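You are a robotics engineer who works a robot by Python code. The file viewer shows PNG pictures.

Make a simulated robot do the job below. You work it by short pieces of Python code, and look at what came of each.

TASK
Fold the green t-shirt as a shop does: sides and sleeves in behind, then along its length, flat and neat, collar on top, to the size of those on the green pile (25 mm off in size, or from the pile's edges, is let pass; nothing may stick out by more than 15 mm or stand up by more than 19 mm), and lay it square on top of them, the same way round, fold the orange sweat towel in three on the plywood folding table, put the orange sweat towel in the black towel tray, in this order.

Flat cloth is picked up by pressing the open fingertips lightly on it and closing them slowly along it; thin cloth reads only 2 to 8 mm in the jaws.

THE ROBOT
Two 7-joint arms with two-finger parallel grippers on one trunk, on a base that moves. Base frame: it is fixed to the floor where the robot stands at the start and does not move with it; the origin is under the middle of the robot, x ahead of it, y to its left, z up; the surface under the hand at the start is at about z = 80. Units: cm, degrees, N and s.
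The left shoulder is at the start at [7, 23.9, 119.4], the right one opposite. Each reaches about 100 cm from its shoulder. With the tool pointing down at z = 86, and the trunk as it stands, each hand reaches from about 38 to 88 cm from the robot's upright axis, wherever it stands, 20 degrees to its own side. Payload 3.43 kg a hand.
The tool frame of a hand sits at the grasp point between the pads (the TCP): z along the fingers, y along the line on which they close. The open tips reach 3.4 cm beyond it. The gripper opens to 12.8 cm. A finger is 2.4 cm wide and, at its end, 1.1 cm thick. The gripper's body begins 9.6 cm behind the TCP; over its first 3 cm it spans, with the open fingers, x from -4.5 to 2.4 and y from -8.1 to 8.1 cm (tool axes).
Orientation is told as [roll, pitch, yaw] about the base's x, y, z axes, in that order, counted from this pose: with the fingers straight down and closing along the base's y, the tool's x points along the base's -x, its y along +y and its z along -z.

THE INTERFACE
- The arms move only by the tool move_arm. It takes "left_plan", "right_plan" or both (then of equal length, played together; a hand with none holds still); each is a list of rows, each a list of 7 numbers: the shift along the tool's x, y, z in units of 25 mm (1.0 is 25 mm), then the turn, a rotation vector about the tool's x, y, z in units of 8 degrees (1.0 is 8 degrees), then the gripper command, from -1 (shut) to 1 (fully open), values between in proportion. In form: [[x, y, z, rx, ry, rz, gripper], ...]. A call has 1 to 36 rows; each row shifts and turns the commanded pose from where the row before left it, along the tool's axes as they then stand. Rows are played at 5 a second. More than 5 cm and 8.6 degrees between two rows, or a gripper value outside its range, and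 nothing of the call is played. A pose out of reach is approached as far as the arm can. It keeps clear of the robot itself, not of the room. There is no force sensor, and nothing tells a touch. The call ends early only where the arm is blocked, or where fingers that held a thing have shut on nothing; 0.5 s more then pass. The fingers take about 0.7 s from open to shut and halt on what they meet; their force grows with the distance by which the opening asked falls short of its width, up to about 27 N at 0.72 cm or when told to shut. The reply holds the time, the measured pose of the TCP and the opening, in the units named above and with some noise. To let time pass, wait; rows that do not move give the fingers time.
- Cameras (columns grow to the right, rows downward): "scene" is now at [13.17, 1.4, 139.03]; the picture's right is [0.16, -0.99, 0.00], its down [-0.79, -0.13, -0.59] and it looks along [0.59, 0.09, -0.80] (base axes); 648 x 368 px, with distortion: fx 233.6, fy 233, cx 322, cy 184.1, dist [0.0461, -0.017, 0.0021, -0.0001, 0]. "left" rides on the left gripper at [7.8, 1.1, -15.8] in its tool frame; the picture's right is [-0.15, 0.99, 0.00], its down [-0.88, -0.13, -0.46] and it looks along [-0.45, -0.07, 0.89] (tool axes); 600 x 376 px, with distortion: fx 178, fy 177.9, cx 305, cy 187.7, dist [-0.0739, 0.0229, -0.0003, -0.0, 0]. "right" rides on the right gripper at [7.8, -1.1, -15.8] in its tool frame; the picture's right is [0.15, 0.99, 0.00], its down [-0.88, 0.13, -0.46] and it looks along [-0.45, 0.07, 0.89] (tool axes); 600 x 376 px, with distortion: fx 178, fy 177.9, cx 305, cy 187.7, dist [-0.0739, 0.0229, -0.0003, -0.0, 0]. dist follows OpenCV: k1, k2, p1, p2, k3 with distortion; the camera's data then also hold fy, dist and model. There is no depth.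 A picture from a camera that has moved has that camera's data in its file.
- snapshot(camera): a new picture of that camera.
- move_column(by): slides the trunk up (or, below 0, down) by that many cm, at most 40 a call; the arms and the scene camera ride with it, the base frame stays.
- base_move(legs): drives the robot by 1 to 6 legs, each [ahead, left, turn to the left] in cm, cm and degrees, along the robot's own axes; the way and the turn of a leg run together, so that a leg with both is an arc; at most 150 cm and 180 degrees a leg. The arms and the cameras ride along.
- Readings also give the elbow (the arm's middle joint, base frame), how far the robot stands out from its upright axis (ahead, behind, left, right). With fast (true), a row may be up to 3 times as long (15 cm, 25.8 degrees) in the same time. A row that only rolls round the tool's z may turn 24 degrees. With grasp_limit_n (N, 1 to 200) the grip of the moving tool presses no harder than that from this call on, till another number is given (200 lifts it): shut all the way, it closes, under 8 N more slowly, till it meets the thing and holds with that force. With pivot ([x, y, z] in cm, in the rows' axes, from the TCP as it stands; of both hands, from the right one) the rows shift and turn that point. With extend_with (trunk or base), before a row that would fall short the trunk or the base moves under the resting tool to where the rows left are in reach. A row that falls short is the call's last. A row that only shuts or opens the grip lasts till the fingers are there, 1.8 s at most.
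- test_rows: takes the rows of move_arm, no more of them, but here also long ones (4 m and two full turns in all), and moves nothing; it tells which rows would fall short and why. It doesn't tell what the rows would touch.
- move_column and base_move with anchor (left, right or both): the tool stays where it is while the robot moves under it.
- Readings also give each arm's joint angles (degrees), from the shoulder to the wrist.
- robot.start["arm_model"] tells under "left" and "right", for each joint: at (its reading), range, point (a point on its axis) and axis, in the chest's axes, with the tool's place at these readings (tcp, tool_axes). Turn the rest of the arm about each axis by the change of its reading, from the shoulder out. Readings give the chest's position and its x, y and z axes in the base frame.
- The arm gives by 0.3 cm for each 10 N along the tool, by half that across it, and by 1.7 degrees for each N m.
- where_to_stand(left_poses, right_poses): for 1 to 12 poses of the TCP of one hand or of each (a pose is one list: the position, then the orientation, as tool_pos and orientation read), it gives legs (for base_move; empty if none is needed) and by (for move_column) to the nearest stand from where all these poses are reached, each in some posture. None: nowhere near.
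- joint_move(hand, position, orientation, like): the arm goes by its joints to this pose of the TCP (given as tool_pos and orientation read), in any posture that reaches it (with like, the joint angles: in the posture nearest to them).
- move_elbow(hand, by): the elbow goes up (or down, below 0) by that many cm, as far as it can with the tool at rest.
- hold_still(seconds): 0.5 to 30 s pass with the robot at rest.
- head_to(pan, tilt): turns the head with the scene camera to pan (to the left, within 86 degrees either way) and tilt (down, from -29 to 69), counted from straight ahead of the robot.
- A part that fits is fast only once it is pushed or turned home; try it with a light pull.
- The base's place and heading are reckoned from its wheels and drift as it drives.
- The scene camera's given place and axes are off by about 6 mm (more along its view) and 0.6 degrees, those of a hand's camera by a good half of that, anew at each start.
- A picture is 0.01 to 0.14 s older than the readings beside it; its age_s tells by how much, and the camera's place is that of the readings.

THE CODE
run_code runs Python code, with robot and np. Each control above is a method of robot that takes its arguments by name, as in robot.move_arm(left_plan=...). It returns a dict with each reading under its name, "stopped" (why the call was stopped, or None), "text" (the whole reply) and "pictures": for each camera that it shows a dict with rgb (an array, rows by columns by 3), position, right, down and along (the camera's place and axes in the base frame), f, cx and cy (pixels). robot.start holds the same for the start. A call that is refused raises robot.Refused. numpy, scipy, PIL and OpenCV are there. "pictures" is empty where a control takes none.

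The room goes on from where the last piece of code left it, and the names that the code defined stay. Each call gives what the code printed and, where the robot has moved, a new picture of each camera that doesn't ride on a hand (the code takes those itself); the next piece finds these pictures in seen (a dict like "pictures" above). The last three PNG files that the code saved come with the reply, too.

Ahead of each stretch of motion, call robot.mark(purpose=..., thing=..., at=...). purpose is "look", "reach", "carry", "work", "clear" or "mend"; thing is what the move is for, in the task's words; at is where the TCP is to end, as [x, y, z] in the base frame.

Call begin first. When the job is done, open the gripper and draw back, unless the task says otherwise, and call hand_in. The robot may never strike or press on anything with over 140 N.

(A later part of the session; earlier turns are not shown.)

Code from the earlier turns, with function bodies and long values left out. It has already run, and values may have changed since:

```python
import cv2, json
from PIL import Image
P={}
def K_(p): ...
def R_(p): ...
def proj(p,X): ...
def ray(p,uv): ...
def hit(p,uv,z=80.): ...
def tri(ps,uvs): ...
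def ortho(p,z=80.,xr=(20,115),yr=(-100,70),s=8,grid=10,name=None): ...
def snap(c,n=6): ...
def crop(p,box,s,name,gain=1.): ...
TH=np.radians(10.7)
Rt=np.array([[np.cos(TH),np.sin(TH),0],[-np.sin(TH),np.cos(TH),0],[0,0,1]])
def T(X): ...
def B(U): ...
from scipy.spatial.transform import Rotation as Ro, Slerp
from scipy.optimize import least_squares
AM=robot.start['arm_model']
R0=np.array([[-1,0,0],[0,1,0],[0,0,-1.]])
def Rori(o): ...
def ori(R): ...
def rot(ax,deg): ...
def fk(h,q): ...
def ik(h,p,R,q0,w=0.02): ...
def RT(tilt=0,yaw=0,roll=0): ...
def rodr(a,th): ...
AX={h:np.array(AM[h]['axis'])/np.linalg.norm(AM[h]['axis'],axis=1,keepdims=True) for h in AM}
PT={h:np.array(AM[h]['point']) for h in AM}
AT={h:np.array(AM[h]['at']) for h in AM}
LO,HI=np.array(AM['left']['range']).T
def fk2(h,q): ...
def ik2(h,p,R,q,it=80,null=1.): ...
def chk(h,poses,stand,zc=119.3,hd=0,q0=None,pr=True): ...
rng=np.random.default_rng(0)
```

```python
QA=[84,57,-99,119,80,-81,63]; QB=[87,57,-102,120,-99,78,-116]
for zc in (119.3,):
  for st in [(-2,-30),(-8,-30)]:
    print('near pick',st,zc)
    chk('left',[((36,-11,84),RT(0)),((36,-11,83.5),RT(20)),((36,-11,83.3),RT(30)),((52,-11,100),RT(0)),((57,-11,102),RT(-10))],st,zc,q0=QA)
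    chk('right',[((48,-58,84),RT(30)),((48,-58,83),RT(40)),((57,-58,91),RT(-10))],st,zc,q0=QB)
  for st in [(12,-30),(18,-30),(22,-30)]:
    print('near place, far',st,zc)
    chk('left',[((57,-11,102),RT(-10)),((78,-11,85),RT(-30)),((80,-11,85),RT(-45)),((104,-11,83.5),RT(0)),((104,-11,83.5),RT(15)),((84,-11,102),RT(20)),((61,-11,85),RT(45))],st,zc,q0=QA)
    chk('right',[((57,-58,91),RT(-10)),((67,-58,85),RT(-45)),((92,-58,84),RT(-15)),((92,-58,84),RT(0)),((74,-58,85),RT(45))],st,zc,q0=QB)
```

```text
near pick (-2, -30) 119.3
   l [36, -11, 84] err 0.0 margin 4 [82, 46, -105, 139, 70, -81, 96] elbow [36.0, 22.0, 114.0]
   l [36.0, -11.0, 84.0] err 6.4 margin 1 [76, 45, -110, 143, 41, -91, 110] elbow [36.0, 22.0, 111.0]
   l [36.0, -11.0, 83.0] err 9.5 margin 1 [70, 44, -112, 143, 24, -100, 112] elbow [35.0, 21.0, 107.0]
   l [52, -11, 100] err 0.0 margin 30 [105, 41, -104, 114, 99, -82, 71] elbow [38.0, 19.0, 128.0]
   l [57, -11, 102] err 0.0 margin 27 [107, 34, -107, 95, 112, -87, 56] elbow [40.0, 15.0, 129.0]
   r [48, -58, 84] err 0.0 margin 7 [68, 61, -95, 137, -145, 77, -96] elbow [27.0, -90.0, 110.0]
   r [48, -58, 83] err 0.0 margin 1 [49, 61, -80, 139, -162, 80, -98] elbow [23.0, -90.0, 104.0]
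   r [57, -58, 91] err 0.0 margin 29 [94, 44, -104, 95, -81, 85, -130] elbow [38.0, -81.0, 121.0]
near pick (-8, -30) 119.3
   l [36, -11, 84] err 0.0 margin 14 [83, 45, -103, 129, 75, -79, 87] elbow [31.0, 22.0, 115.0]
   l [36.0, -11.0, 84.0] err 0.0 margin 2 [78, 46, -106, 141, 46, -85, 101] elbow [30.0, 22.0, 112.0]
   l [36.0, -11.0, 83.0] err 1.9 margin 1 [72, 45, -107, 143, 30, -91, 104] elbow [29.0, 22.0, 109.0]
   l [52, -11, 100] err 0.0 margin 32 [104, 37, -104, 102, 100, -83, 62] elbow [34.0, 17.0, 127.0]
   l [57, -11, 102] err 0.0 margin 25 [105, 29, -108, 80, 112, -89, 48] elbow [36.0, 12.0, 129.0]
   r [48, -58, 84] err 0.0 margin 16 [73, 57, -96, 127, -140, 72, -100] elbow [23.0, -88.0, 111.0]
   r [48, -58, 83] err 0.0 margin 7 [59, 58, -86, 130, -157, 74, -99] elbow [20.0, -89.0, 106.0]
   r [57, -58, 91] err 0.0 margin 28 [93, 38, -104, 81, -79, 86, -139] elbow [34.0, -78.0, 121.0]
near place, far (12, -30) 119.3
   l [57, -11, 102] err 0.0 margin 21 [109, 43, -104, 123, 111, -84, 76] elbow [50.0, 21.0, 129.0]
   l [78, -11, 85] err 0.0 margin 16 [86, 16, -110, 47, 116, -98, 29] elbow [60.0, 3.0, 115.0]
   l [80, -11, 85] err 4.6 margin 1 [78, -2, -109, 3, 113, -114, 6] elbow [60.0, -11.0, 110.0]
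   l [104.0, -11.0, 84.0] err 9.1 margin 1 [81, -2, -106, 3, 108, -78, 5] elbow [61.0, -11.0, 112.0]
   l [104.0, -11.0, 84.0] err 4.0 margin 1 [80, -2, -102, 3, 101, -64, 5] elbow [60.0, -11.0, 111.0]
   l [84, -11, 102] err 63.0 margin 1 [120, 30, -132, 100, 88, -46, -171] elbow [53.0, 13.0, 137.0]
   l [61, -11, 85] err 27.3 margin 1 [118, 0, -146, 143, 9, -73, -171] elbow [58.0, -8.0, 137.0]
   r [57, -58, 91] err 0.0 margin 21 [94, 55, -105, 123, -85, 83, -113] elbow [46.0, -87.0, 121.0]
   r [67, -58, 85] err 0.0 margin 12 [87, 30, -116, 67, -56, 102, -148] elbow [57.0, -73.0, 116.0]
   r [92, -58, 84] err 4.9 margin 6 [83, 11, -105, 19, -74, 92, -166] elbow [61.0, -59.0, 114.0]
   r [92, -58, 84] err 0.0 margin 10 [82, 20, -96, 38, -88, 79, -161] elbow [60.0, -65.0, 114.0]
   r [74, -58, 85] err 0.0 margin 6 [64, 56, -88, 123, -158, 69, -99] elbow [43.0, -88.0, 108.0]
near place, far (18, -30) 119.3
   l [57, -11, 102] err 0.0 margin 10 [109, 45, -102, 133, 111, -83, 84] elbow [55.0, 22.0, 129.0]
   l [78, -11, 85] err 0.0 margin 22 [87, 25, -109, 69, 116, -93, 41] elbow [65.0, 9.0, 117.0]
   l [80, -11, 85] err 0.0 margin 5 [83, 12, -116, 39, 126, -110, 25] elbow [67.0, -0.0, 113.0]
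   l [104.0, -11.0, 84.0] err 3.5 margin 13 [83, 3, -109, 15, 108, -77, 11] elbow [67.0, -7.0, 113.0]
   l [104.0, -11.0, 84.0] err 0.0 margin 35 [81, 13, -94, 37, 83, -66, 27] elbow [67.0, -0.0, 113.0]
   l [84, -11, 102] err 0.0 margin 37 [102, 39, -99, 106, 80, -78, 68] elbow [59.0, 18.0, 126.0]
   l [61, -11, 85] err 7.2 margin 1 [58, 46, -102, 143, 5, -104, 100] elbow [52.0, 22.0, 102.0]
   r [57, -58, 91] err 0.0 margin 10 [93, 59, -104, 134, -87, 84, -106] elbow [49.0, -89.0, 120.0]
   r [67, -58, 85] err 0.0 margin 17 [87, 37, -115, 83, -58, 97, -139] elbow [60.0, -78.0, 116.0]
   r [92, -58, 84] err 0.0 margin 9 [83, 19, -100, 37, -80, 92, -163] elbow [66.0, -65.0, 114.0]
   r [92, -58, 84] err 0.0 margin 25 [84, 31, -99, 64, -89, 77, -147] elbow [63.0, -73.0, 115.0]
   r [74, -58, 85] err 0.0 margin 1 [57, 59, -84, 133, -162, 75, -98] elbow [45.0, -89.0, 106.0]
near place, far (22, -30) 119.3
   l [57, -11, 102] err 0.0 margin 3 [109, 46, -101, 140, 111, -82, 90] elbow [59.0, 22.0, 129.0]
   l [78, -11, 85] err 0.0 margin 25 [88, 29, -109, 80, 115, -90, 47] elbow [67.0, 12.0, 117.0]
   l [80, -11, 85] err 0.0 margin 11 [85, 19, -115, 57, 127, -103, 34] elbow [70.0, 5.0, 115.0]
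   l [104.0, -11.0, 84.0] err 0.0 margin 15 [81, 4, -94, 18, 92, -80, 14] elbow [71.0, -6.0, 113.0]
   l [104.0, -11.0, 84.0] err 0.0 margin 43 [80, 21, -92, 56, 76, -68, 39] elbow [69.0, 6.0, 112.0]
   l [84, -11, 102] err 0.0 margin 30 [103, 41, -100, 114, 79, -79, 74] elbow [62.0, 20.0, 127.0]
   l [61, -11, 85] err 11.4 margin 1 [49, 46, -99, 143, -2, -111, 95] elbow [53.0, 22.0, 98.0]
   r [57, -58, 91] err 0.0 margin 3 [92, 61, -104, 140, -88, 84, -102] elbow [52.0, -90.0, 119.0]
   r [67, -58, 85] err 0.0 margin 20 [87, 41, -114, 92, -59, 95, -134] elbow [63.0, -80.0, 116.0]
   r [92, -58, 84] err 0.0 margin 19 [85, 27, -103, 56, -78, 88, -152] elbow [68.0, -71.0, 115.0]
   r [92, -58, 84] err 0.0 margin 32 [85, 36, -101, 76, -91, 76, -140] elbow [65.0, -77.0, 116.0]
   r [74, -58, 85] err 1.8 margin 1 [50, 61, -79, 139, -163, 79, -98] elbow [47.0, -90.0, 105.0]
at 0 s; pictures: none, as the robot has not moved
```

```python
S=dict(robot.start)
def upd(r,pr=True):
    global S
    for k,v in r.items():
        if k not in('pictures','text'): S[k]=v
    if r.get('stopped'): print('STOPPED:',r['stopped'])
    if pr: show()
    return r
def show():
    for h in('left','right'):
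        print(h,'T',T(S[h+'_tool_pos']).round(2),'oriT',ori(Rt@Rori(S[h+'_orientation'])).round(1),'w',S[h+'_grip_width'],'q',S[h+'_joint angles'],'elb',T(S[h+'_elbow']).round())
    b=S['robot x, y, heading']; print('t',S['time'],'base T',T([b[0],b[1],0])[:2].round(1),'hd',round(b[2]-np.degrees(TH),1),'chest z',S['chest position'][2],'head',S['head pan, tilt'])
def leg_to(u,v,hd=0):
    x,y,h0=S['robot x, y, heading']; D=B([u,v,0])-[x,y,0]; dth=hd+np.degrees(TH)-h0
    d=rot([0,0,1],-(h0+dth/2))@D/np.sinc(np.radians(dth)/2/np.pi)
    return [round(float(d[0]),2),round(float(d[1]),2),round(float(dth),2)]
def orthoT(p,z=80.,ur=(25,115),vr=(-110,20),s=10,grid=10,name=None,gain=1.,marks=()):
    us=ur[1]-np.arange(int((ur[1]-ur[0])*s))/s; vs=vr[1]-np.arange(int((vr[1]-vr[0])*s))/s
    V,U=np.meshgrid(vs,us)
    uv=proj(p,B(np.stack([U,V,np.full_like(U,z)],-1))).astype(np.float32)
    raw=cv2.remap(p['rgb'],uv[...,0],uv[...,1],cv2.INTER_CUBIC)
    im=np.clip(raw*float(gain),0,255).astype(np.uint8)
    if grid:
        ov=im.copy(); gu=np.arange(np.ceil(ur[0]/grid)*grid,ur[1]+.1,grid); gv=np.arange(np.ceil(vr[0]/grid)*grid,vr[1]+.1,grid)
        for x in gu: r=int(round((ur[1]-x)*s)); cv2.line(ov,(0,r),(im.shape[1],r),(255,255,255),1)
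        for y in gv: c=int(round((vr[1]-y)*s)); cv2.line(ov,(c,0),(c,im.shape[0]),(255,255,255),1)
        im=cv2.addWeighted(im,0.78,ov,0.22,0)
        for x in gu: cv2.putText(im,'%g'%x,(2,int(round((ur[1]-x)*s))-2),0,0.45,(255,255,0),1,cv2.LINE_AA)
        for y in gv: cv2.putText(im,'%g'%y,(int(round((vr[1]-y)*s))+2,12),0,0.45,(255,255,0),1,cv2.LINE_AA)
    for m in marks: cv2.drawMarker(im,(int(round((vr[1]-m[1])*s)),int(round((ur[1]-m[0])*s))),(255,0,0),cv2.MARKER_CROSS,10,1)
    if name: Image.fromarray(im).save(name)
    return im
robot.mark(purpose='reach',thing='green t-shirt',at=B([36,-11,84]).round(1).tolist())
print(leg_to(-8,-30))
upd(robot.base_move(legs=[leg_to(-8,-30)]))
upd(robot.head_to(pan=-8,tilt=50))
P1={c:snap(c) for c in('scene','left','right')}
for c in P1: orthoT(P1[c],name=f'o_{c}.png',gain=1.2)
```

```text
[-4.95, -30.95, 11.0]
left T [ 32.95   6.9  112.76] oriT [-0.2  0.   1.2] w 12.8 q [-10.6, 127.2, 19.3, 128.5, 122.9, -72.2, 43.2] elb [  6.  27. 145.]
right T [ 63.15 -33.01 107.74] oriT [-0.2  0.1  1.1] w 12.8 q [95.9, 11.2, -80.1, 67.3, -89.0, 102.4, -123.2] elb [ 42. -59. 124.]
t 2.9 base T [ -7.5 -31.2] hd 1.2 chest z 119.34 head [9.0, 53.4]
left T [ 32.94   6.86 112.79] oriT [-0.2  0.   1.2] w 12.8 q [-10.6, 127.2, 19.3, 128.5, 122.9, -72.1, 43.3] elb [  6.  26. 145.]
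right T [ 63.14 -33.06 107.75] oriT [-0.2  0.1  1.1] w 12.8 q [95.9, 11.2, -80.1, 67.3, -89.0, 102.4, -123.2] elb [ 42. -59. 124.]
t 4.1 base T [ -7.5 -31.2] hd 1.2 chest z 119.34 head [-8.0, 50.1]
at 4 s; pictures: scene, o_scene.png, o_left.png, o_right.png
```

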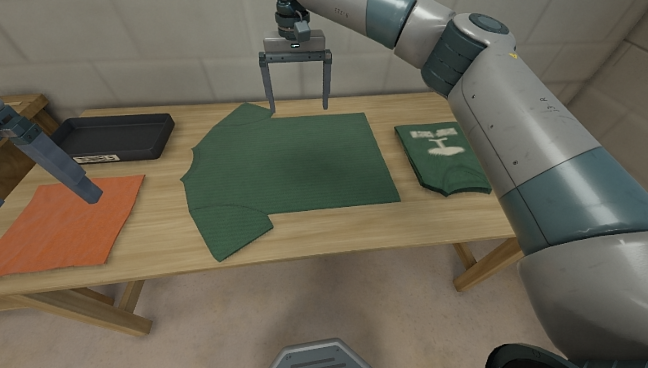

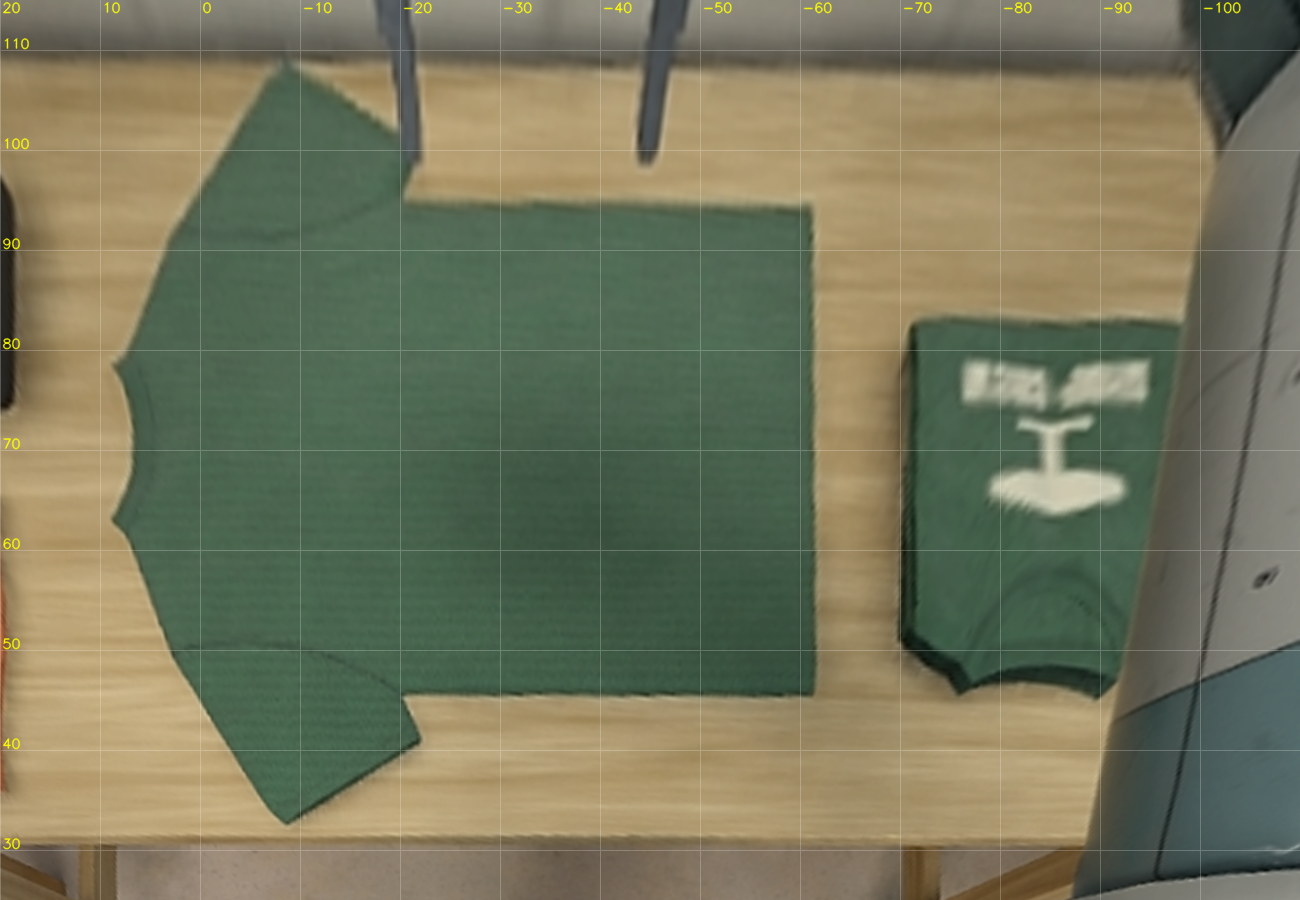

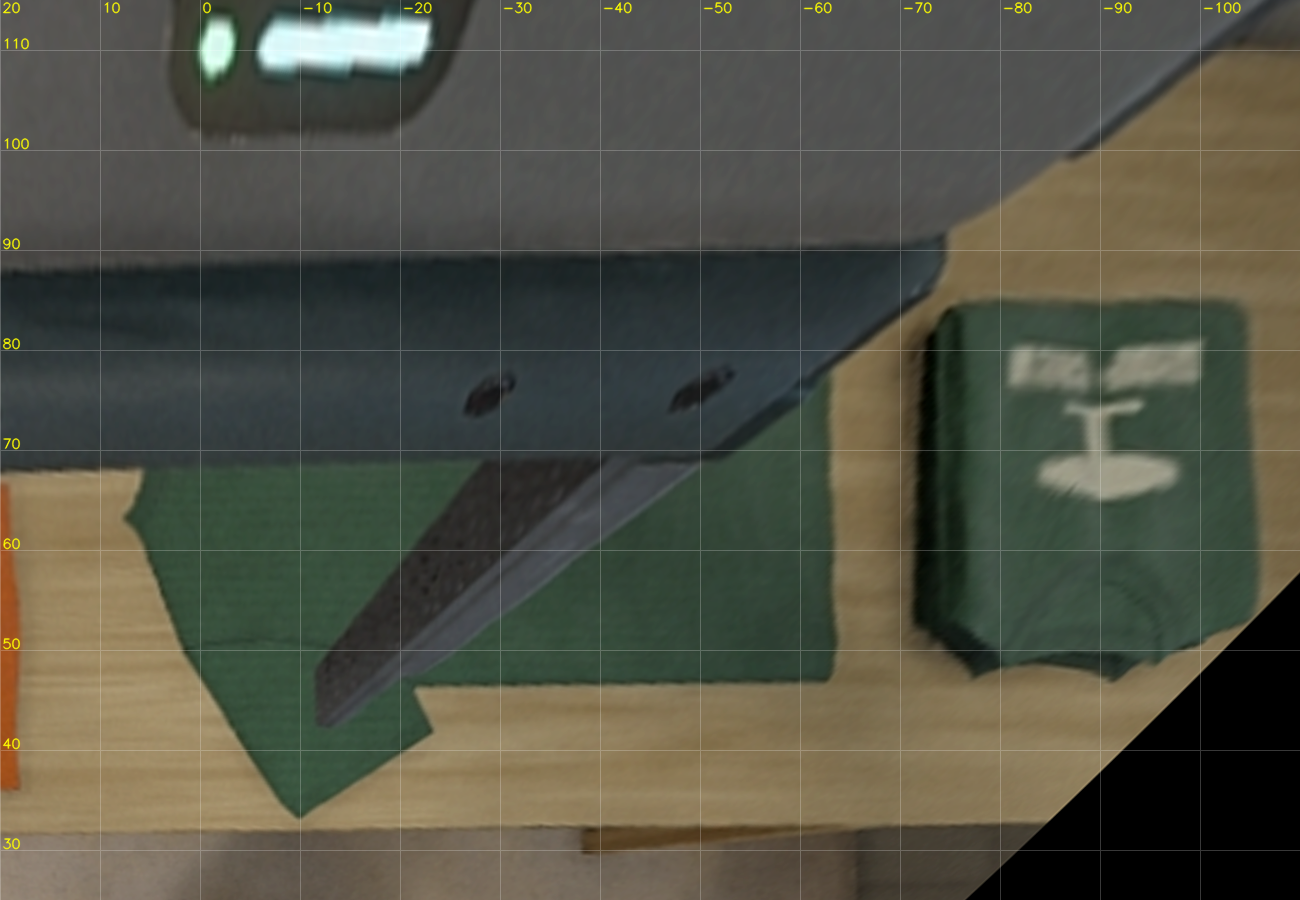

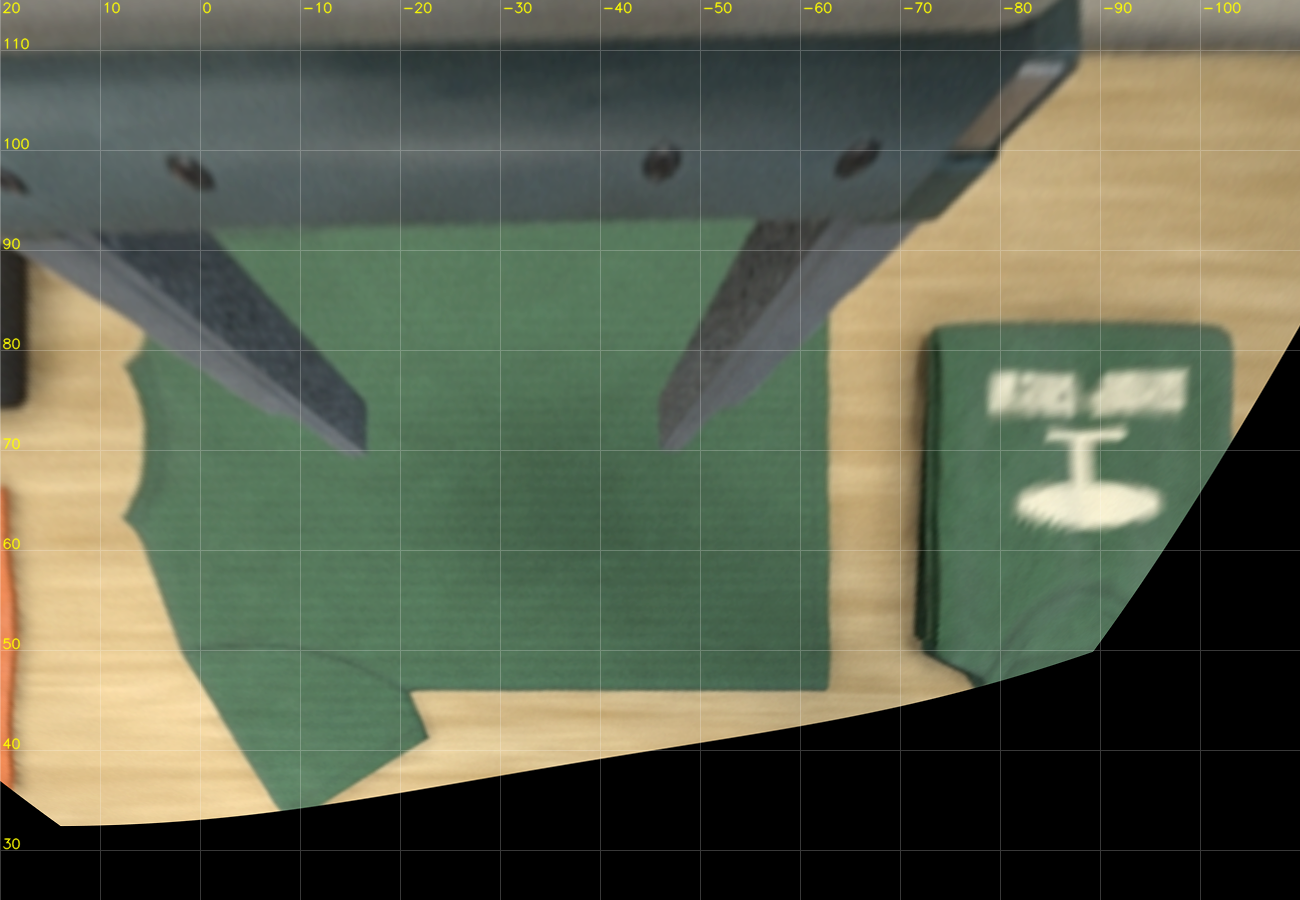

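```python
crop(P1['left'],(0,0,600,376),2,'a.png',1.5)
def side_by(ims,name):
    H=max(i.shape[0] for i in ims); Image.fromarray(np.hstack([np.pad(i,((0,H-i.shape[0]),(0,4),(0,0))) for i in ims])).save(name)
side_by([orthoT(P1[c],z=83,ur=(40,90),vr=(-105,-62),s=12,grid=5,gain=1.3) for c in P1],'b.png')
def cr(p,box,s,gain=1.4):
    im=Image.fromarray(np.clip(p['rgb']*float(gain),0,255).astype(np.uint8)).crop(box); return np.array(im.resize((int(im.width*s),int(im.height*s)),Image.BICUBIC))
side_by([cr(P1['scene'],(20,130,120,220),7),cr(P['left'],(335,140,415,230),7,2.),cr(P1['scene'],(255,50,285,120),9)],'c.png')
```

```text
at 4 s; pictures: a.png, b.png, c.png
```

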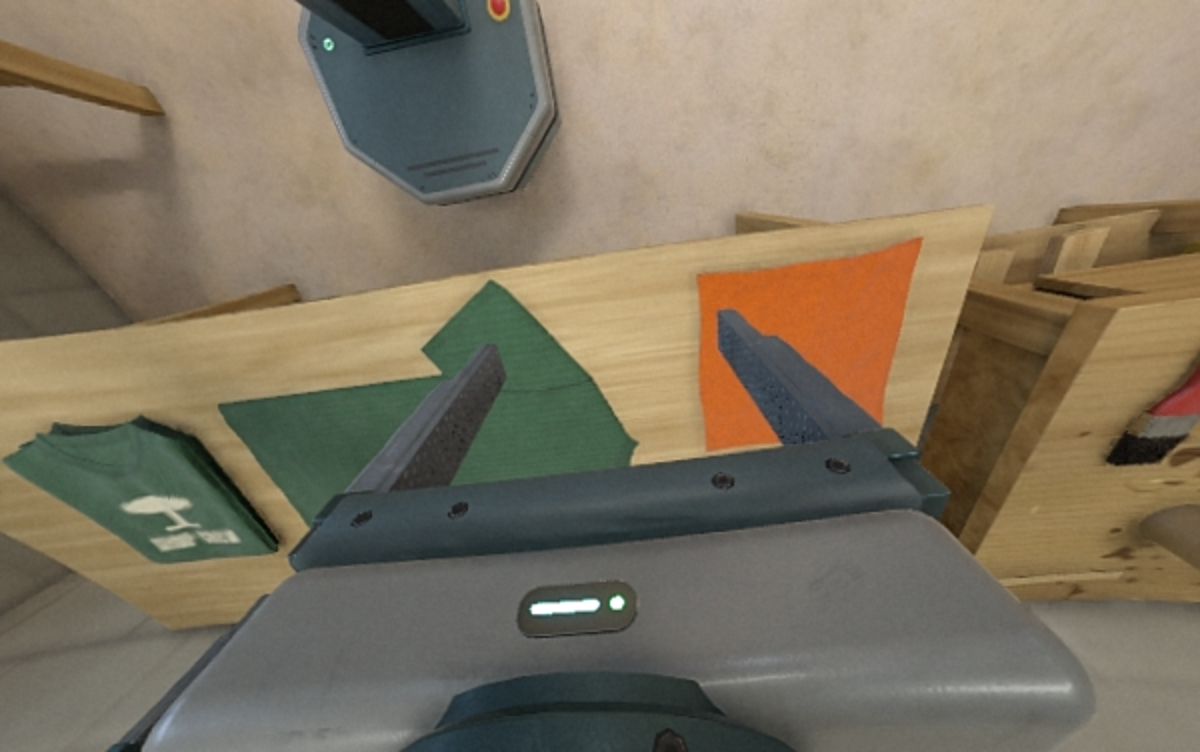

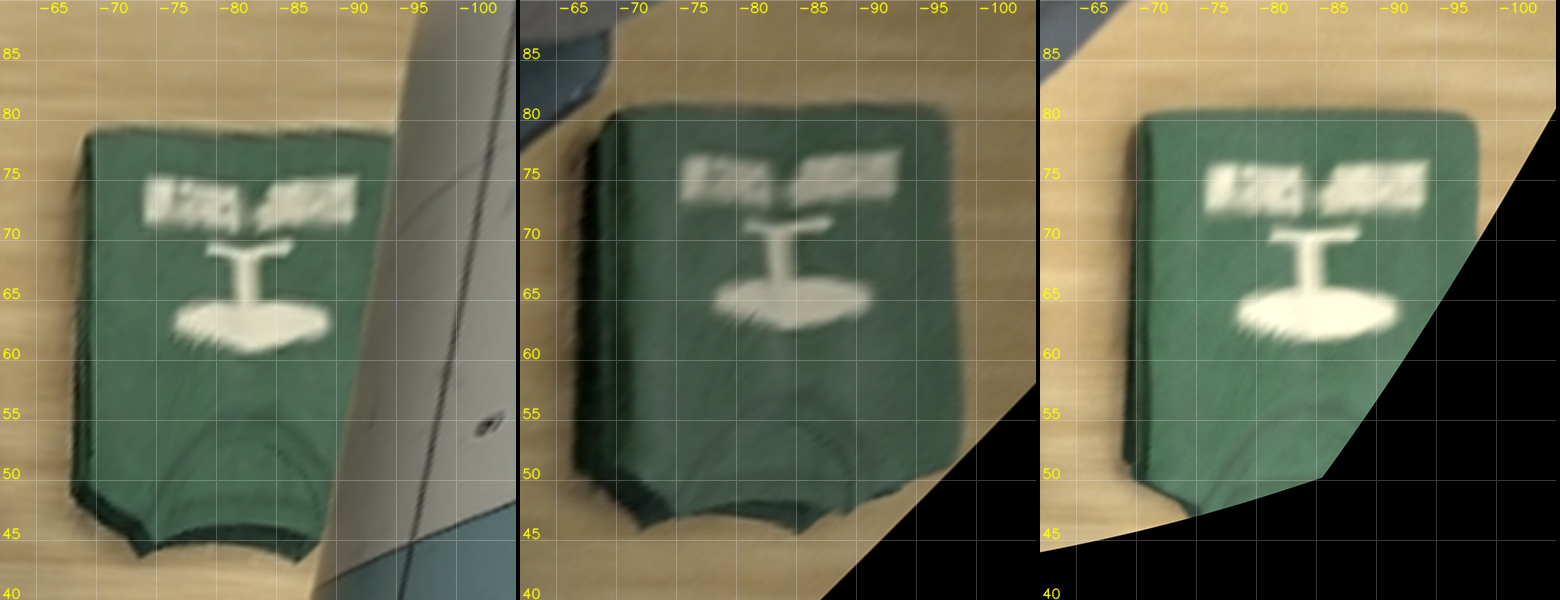

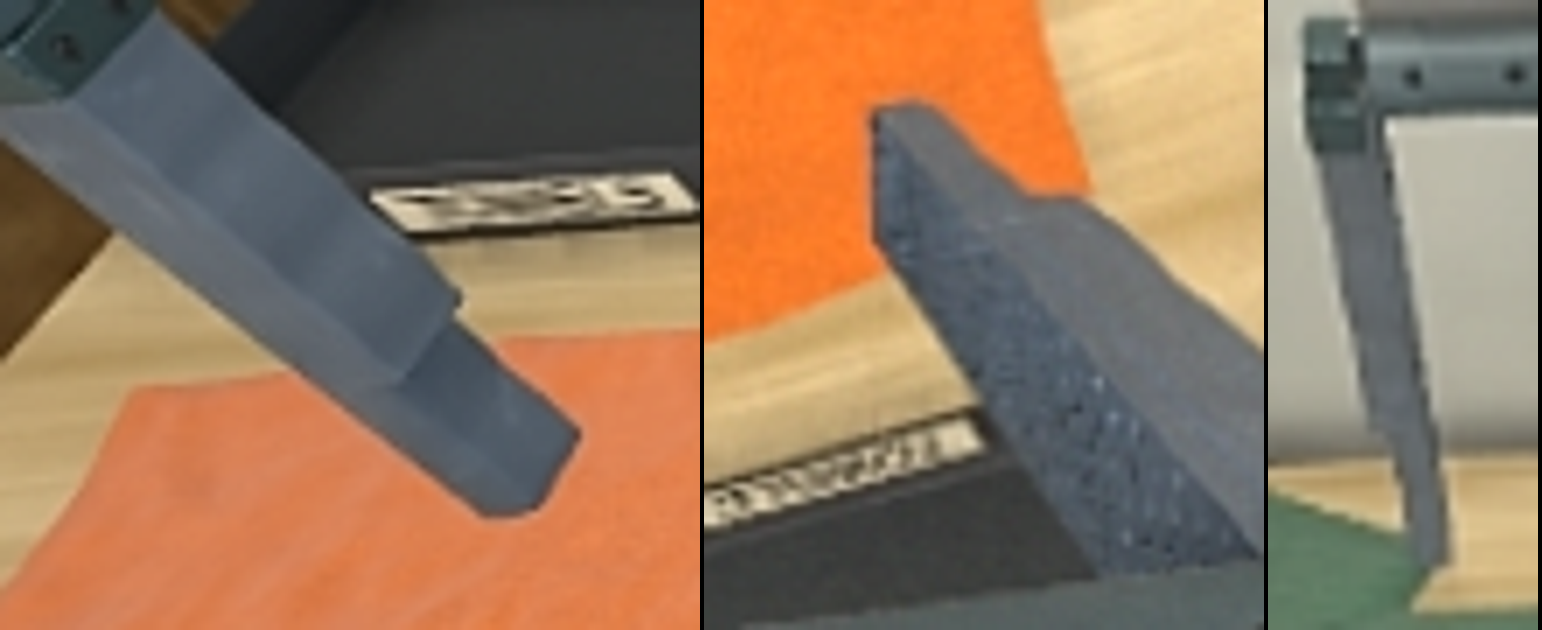

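```python
from scipy.interpolate import PchipInterpolator
CMD={}; G={'left':1.,'right':1.}
def meas(h): return T(S[h+'_tool_pos']),Rt@Rori(S[h+'_orientation'])
def sync(*hs):
    for h in hs or('left','right'): CMD[h]=meas(h)
def g_(w): return float(np.clip(w/6.4-1,-1,1))
def mkrows(h,seq,start=None):
    p,R=start or CMD[h]; rows=[]
    for p2,R2,g in seq:
        d=R.T@(np.asarray(p2,float)-p)/2.5; w=np.degrees(Ro.from_matrix(R.T@R2).as_rotvec())/8
        rows.append([round(float(x),5) for x in (*d,*w,g)]); p,R=np.asarray(p2,float),R2
    return rows
def spline(h,keys,start=None,g0=None):
    # keys: (row index, pos, R, grip); smooth (pchip) through them, at rest at both ends
    p0,Rs=start or CMD[h]; ks=[(0,p0,Rs,G[h] if g0 is None else g0)]+list(keys)
    t=np.array([k[0] for k in ks],float); n=int(t[-1])
    from scipy.interpolate import CubicHermiteSpline
    def ip(Y):
        Y=np.array(Y,float); d=PchipInterpolator(t,Y)(t,1); d[0]*=0.3; d[-1]*=0.2
        return CubicHermiteSpline(t,Y,d)(np.arange(1,n+1))
    Pp=ip([k[1] for k in ks]); Rm=ks[len(ks)//2][2]
    W=ip([Ro.from_matrix(k[2]@Rm.T).as_rotvec() for k in ks]); Gs=np.interp(np.arange(1,n+1),t,[k[3] for k in ks])
    return [(Pp[i],Ro.from_rotvec(W[i]).as_matrix()@Rm,float(Gs[i])) for i in range(n)]
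def go(left=None,right=None,test=False,pr=True,**kw):
    a={}
    for h,s in(('left',left),('right',right)):
        if s: a[h+'_plan']=mkrows(h,s)
    for k,v in a.items():
        v=np.array(v); m=(np.linalg.norm(v[:,:3],axis=1).max()*2.5,np.linalg.norm(v[:,3:6],axis=1).max()*8)
        if test or m[0]>5 or m[1]>8.6: print(k,len(v),'max step %.1f cm %.1f deg'%m)
    if test:
        r=robot.test_rows(**a); print(r['text']); return r
    r=robot.move_arm(**a,**kw); upd(r,pr)
    for h,s in(('left',left),('right',right)):
        if s:
            CMD[h]=(np.array(s[-1][0],float),s[-1][1]); G[h]=s[-1][2]
            if pr: print(h,'meas-cmd',(meas(h)[0]-CMD[h][0]).round(2))
    return r
def tipc(R):  # offset of the lowest fingertip edge from the TCP
    x=R[:,0]; s=0 if abs(x[2])<0.02 else -np.sign(x[2]); return 3.4*R[:,2]+1.2*s*x
sync()
st=T([*S['robot x, y, heading'][:2],0])[:2]
o=chk('left',[((34,-10.5,92),RT(20)),((36,-10.5,83.7),RT(20))],st,hd=1.2,q0=QA)
sq=spline('right',[(14,(45,-59,92),RT(25),g_(5))])
go(right=sq,test=True)
print(robot.where_to_stand(left_poses=[[*B([36,-10.5,83.7]),*ori(Rt.T@RT(20))]])['text'])
```

```text
l [34.0, -10.0, 92.0] err 5.5 margin 1 [93, 48, -107, 143, 59, -85, 104] elbow [29.0, 23.0, 120.0]
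   l [36.0, -10.0, 84.0] err 0.0 margin 2 [78, 47, -105, 142, 46, -84, 98] elbow [28.0, 23.0, 112.0]
right_plan 14 max step 3.5 cm 2.5 deg
every row is in reach
legs: []
by: 0.0
at 4 s; pictures: scene
```

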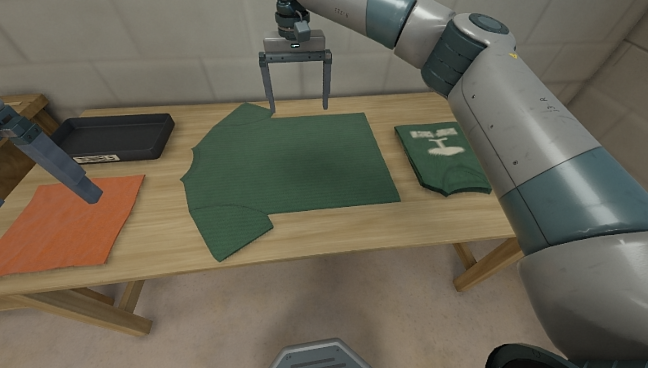

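```python
o=chk('left',[((37,-10.5,92),RT(5)),((36,-10.5,83.7),RT(15))],st,hd=1.2,q0=QA)
robot.mark(purpose='reach',thing='green t-shirt (near sleeve and near hem corner)',at=B([36,-10.5,83.7]).round(1).tolist())
upd(robot.joint_move(hand='left',position=B([37,-10.5,92]).tolist(),orientation=ori(Rt.T@RT(5)).tolist(),like=o[0][0].round(1).tolist()))
sync()
go(right=spline('right',[(14,(46,-59,91),RT(20),g_(5))]),left=spline('left',[(14,(37,-10.5,90),RT(8),g_(5))]))
P2={c:snap(c) for c in('scene','left','right')}
crop(P2['left'],(0,0,600,376),2,'a.png',1.3);crop(P2['right'],(0,0,600,376),2,'b.png',1.)
side_by([orthoT(P2['left'],ur=(25,55),vr=(-28,5),s=22,grid=5,gain=1.3),orthoT(P2['right'],ur=(25,55),vr=(-75,-42),s=22,grid=5)],'c.png')
```

```text
l [37.0, -10.0, 92.0] err 0.0 margin 9 [95, 47, -103, 134, 80, -80, 87] elbow [30.0, 22.0, 121.0]
   l [36.0, -10.0, 84.0] err 0.0 margin 5 [80, 47, -105, 139, 53, -82, 95] elbow [29.0, 23.0, 113.0]
left T [ 37.01 -10.47  92.01] oriT [ 0.1 -5.  -0. ] w 12.8 q [92.5, 46.9, -100.1, 136.1, 79.9, -83.0, 88.8] elb [ 30.  23. 120.]
right T [ 63.15 -33.06 107.76] oriT [-0.2  0.1  1.1] w 12.8 q [96.0, 11.2, -80.0, 67.5, -89.0, 102.6, -123.1] elb [ 42. -59. 124.]
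t 10.2 base T [ -7.5 -31.2] hd 1.2 chest z 119.25 head [-8.0, 50.1]
left T [ 36.95 -10.55  90.04] oriT [-0.3 -7.9 -0. ] w 5.0 q [90.2, 47.3, -102.1, 137.5, 73.0, -81.5, 90.8] elb [ 30.  23. 119.]
right T [ 45.89 -59.07  91.01] oriT [ -0.1 -20.   -0. ] w 5.0 q [76.8, 60.3, -85.0, 131.8, -118.5, 83.6, -106.4] elb [ 24. -90. 114.]
t 14.0 base T [ -7.5 -31.2] hd 1.2 chest z 119.42 head [-8.0, 50.1]
left meas-cmd [-0.05 -0.05  0.04]
right meas-cmd [-0.11 -0.07  0.01]
at 14 s; pictures: scene, a.png, b.png, c.png
```

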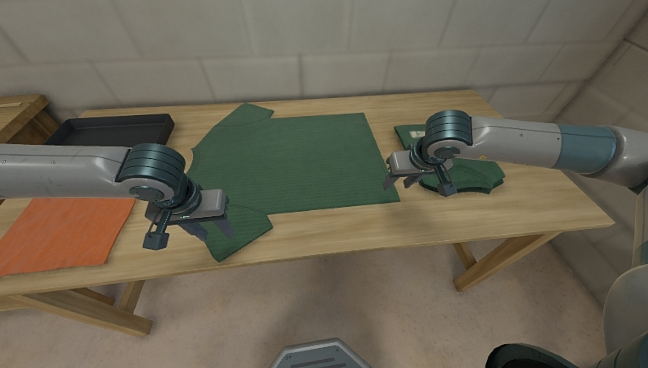

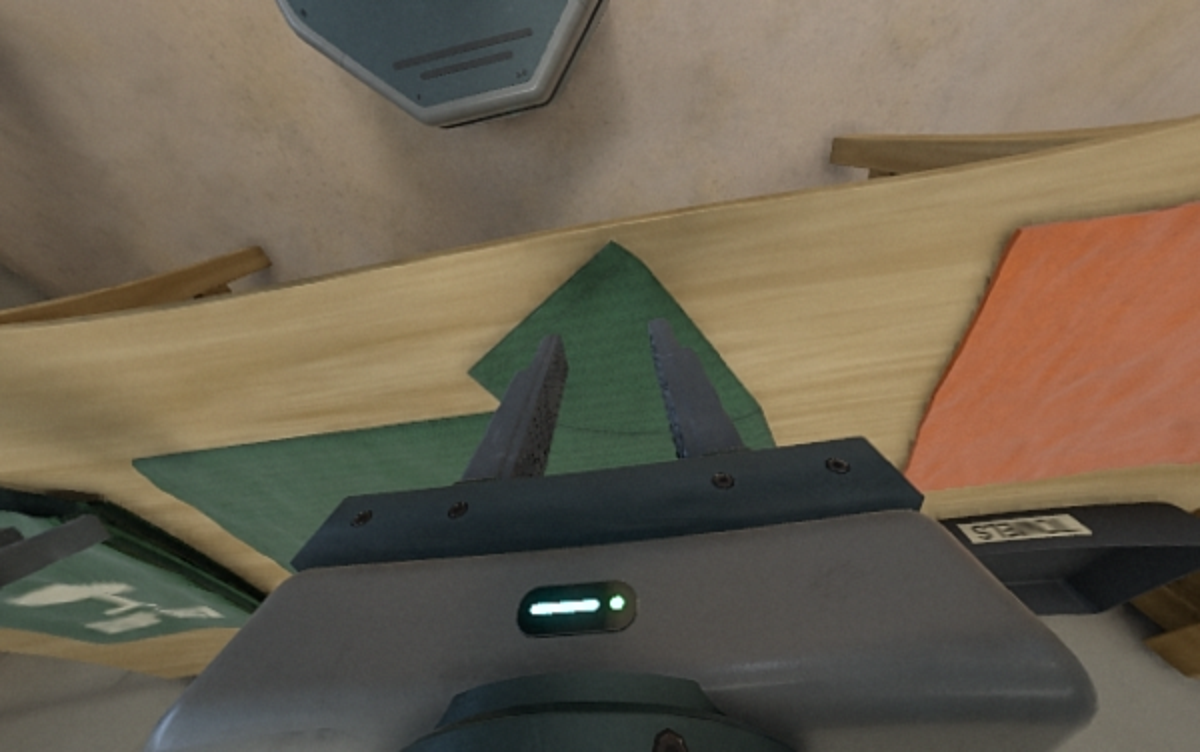

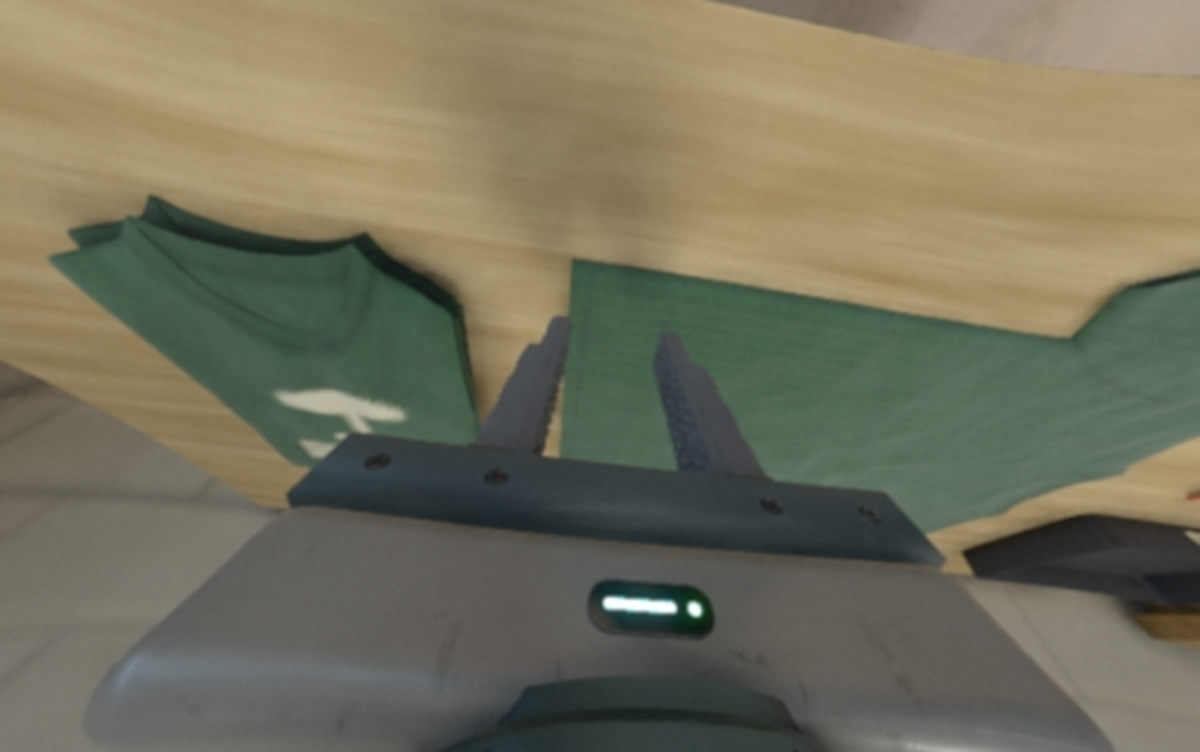

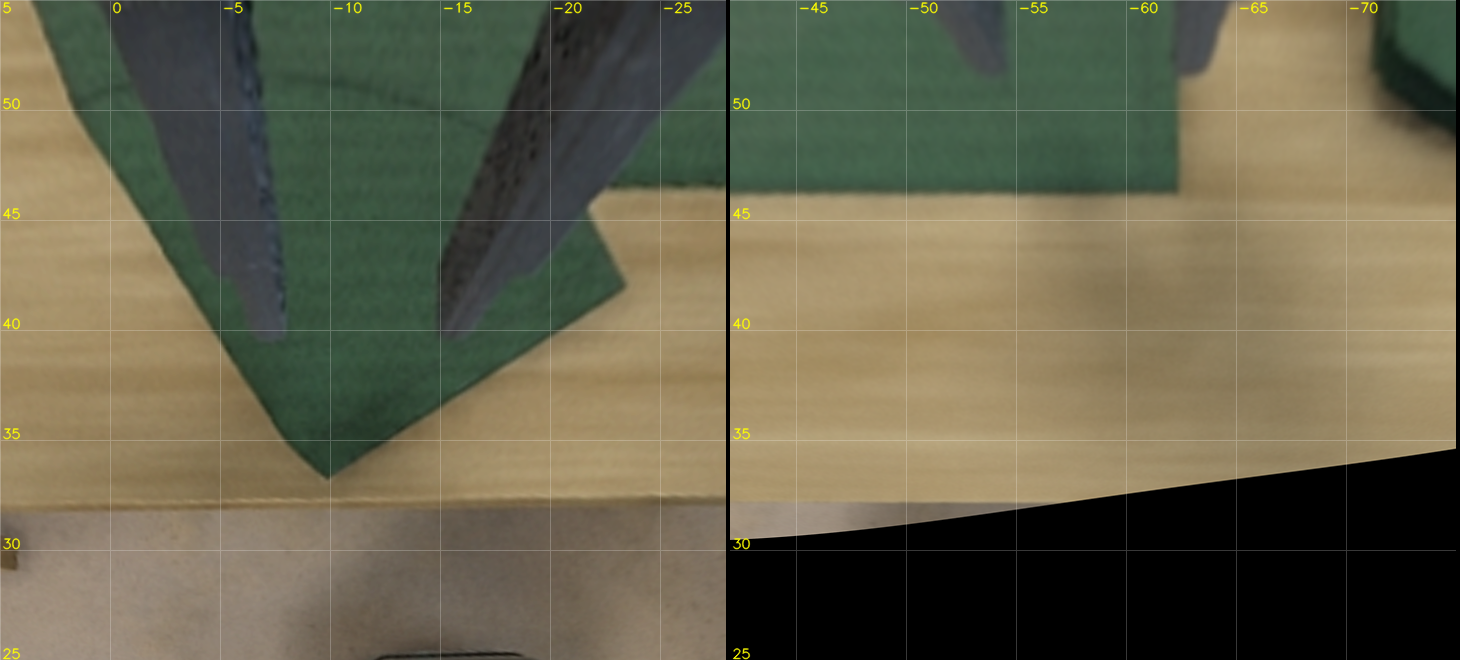

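```python
def green(p):
    a=p['rgb'].astype(np.float32)+8; return np.log(a[...,0]/a[...,1])
def refine(p,uv,w=3):
    a=p['rgb'].astype(np.float32)**1.0; g=cv2.GaussianBlur(a[...,0],(0,0),0.6)
    c=cv2.cornerSubPix(g,np.array([[uv]],np.float32),(w,w),(-1,-1),(3,40,0.01))[0,0]; return c
PTS=dict(A=(33.3,-9.8),Bn=(41.8,-23.2),pit=(46.4,-21.3),hemN=(46.3,-62.4),hemF=(94.3,-62.3),colN=(63.2,7.6),colF=(78.6,7.6),Af=(108.3,-9.5))
views={'s1':(P1['scene'],'scene',(-.6,1.1)),'l1':(P1['left'],'left',(.3,0)),'r1':(P1['right'],'right',(0,0)),'s2':(P2['scene'],'scene',(-.6,1.1)),'l2':(P2['left'],'left',(.1,0)),'r2':(P2['right'],'right',(0,0))}
use={'s1':'A Bn pit hemN hemF colN colF','l1':'A Bn hemN colN','r1':'Bn pit hemN colN colF','l2':'A Bn hemN','r2':'hemN pit'}
obs=[];tiles=[]
for vn,names in use.items():
    p,cam,off=views[vn]; row=[]
    for n in names.split():
        uv0=proj(p,B([PTS[n][0]+off[0],PTS[n][1]+off[1],80])); c=refine(p,uv0); obs.append((vn,n,c))
        x0,y0=int(c[0])-9,int(c[1])-9; t=cr(p,(x0,y0,x0+19,y0+19),9).copy()
        cv2.drawMarker(t,(int((c[0]-x0+.5)*9),int((c[1]-y0+.5)*9)),(255,0,0),0,12,1); cv2.putText(t,vn+n,(2,12),0,.45,(255,255,255),1); row.append(t)
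    tiles.append(np.pad(np.hstack(row),((0,2),(0,171*(7-len(row))),(0,0))))
Image.fromarray(np.vstack(tiles)).save('a.png')
```

```text
at 14 s; pictures: a.png
```

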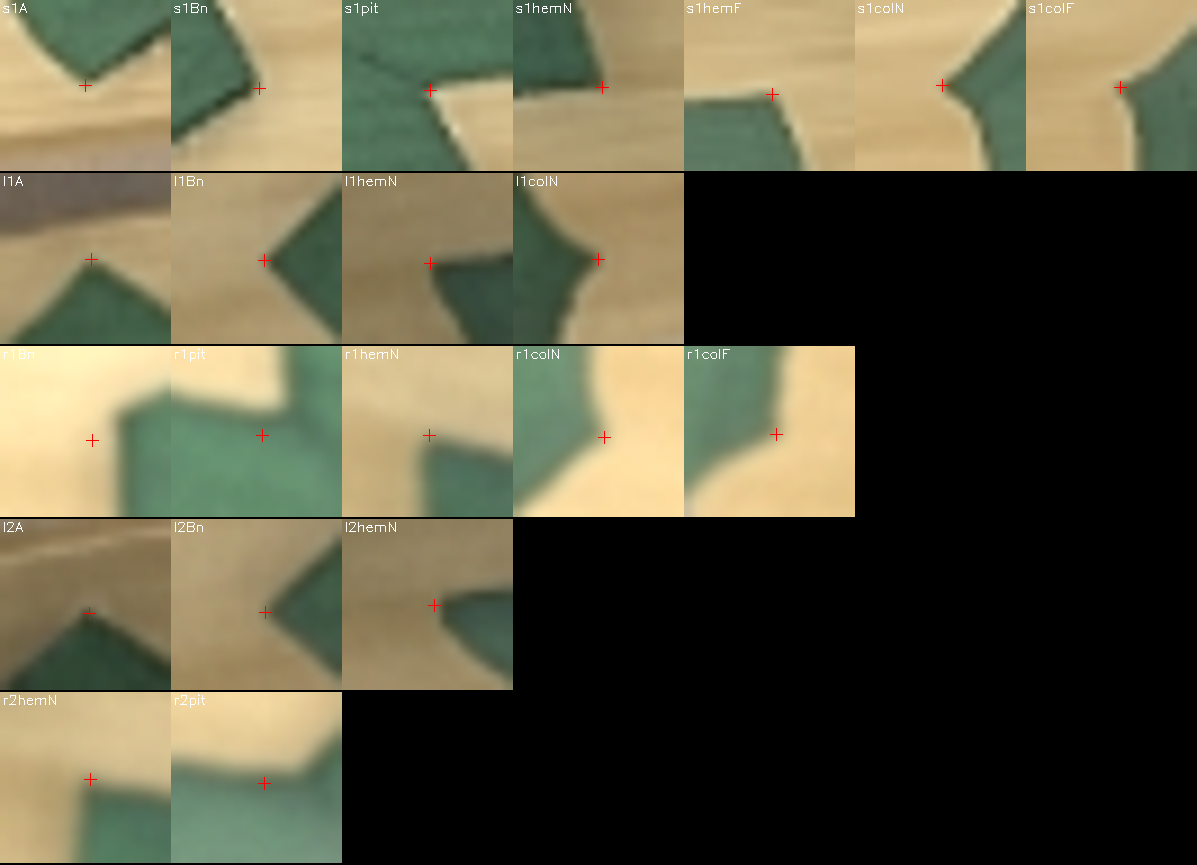

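```python
fix={('r1','Bn'):(2.9,-3.1),('r1','pit'):(2.9,-2.2),('r1','hemN'):(-1,.5),('r2','hemN'):(-.9,.5),('r2','pit'):(4,-1.1),('l2','hemN'):(.4,-.3)}
obs2=[(v,n,c+np.array(fix.get((v,n),(0,0)))) for v,n,c in obs]
def corr(p,d):
    q=dict(p); R=R_(p); q['position']=np.array(p['position'])+d[:3]@R
    R2=Ro.from_rotvec(np.radians(d[3:])).as_matrix()@R; q['right'],q['down'],q['along']=R2; return q
names=['A','Bn','pit','hemN','hemF','colN','colF']; cams=['scene','left','right']
h2=lambda u:(np.array(u)+.5)/2-.5
ft=[]
for h,w,pts in[('left',12.8,[((1.2,6.4),(719,311)),((-1.2,6.4),(719,350)),((1.2,-6.4),(497,344)),((-1.2,-6.4),(505,378))]),('right',12.8,[((1.2,-6.4),(501,308)),((-1.2,-6.4),(501,347)),((1.2,6.4),(724,341)),((-1.2,6.4),(717,375))])]:
    Rh=Rori(robot.start[h+'_orientation']); ph=np.array(robot.start[h+'_tool_pos'])
    for (x,y),uv in pts: ft.append((h,ph+Rh@[x,y,3.4],h2(uv))); print(h,(proj(P[h],ft[-1][1])-h2(uv)).round(1))
def res(x):
    D=dict(zip(cams,x[:18].reshape(3,6))); z=x[18]; pts=dict(zip(names,x[19:].reshape(-1,2))); r=[]
    for v,n,c in obs2:
        p,cam,_=views[v]; r+=list((proj(corr(p,D[cam]),B([*pts[n],z]))-c)/0.5)
    for h,X,uv in ft: r+=list((proj(corr(P[h],D[h]),X)-uv)/1.0)
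    for c in cams:
        k=1 if c=='scene' else .55; r+=list(D[c]/(k*np.array([.4,.4,.7,.4,.4,.4])))
    return np.array(r)
s=least_squares(res,np.r_[np.zeros(18),80,np.array([PTS[n] for n in names]).ravel()],loss='soft_l1')
CAL=dict(zip(cams,s.x[:18].reshape(3,6))); print({k:v.round(2) for k,v in CAL.items()}); print('z',s.x[18],'+-',np.sqrt(np.linalg.inv(s.jac.T@s.jac)[18,18]))
print(dict(zip(names,s.x[19:].reshape(-1,2).round(2).tolist()))); print(s.fun.round(1))
C=lambda p,c:corr(p,CAL[c])
side_by([orthoT(C(P2[c],c),z=83,ur=(40,90),vr=(-105,-62),s=12,grid=5,gain=1.3) for c in ('scene','right')]+[orthoT(C(P1['right'],'right'),z=83,ur=(40,90),vr=(-105,-62),s=12,grid=5,gain=1.3)],'b.png')
orthoT(C(P1['scene'],'scene'),z=s.x[18],name='a.png',grid=5)
```

```text
left [ 1.  -1.1]
left [ 1.2 -1. ]
left [ 1.  -1.8]
left [ 2.6 -0.6]
right [-0.4  1.4]
right [-0.6  1.4]
right [-1.1  0.3]
right [-3.2  1.4]
{'scene': array([ 0.13, -0.44,  0.37, -0.32, -0.52,  0.5 ]), 'left': array([ 0.17, -0.24, -0.01,  0.25,  0.05, -0.23]), 'right': array([-0.24,  0.02,  0.29,  0.31, -0.23,  0.1 ])}
z 80.0211287212362 +- 0.15045249910802322
{'A': [33.15, -9.61], 'Bn': [41.69, -23.11], 'pit': [46.29, -21.11], 'hemN': [46.59, -62.48], 'hemF': [96.4, -62.34], 'colN': [63.47, 7.74], 'colF': [78.71, 7.56]}
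[ 0.2  0.2  0.1 -0.4 -0.8 -0.7  0.3 -0.  -0.  -0.   0.3  0.1 -0.1  0.5
  0.3  0.8 -0.   0.   0.3  0.3 -0.2  0.8 -1.3 -0.  -1.  -0.5  0.6 -0.
  0.6 -0.1 -0.1  0.2 -0.1 -0.3  1.  -1.3 -0.7 -0.5 -0.1  0.5  0.2  0.3
 -0.5  0.  -0.1  0.1 -0.4 -0.2  1.4  0.8  0.3 -0.3 -0.   0.1  1.  -0.9
 -1.2  0.4  0.3 -1.1  0.5 -0.8 -1.3  1.3  0.8 -1.1 -0.   1.1  0.2 -1.
 -1.1  0.1  0.8  1.4 -1.   0.5]
at 14 s; pictures: b.png, a.png
```

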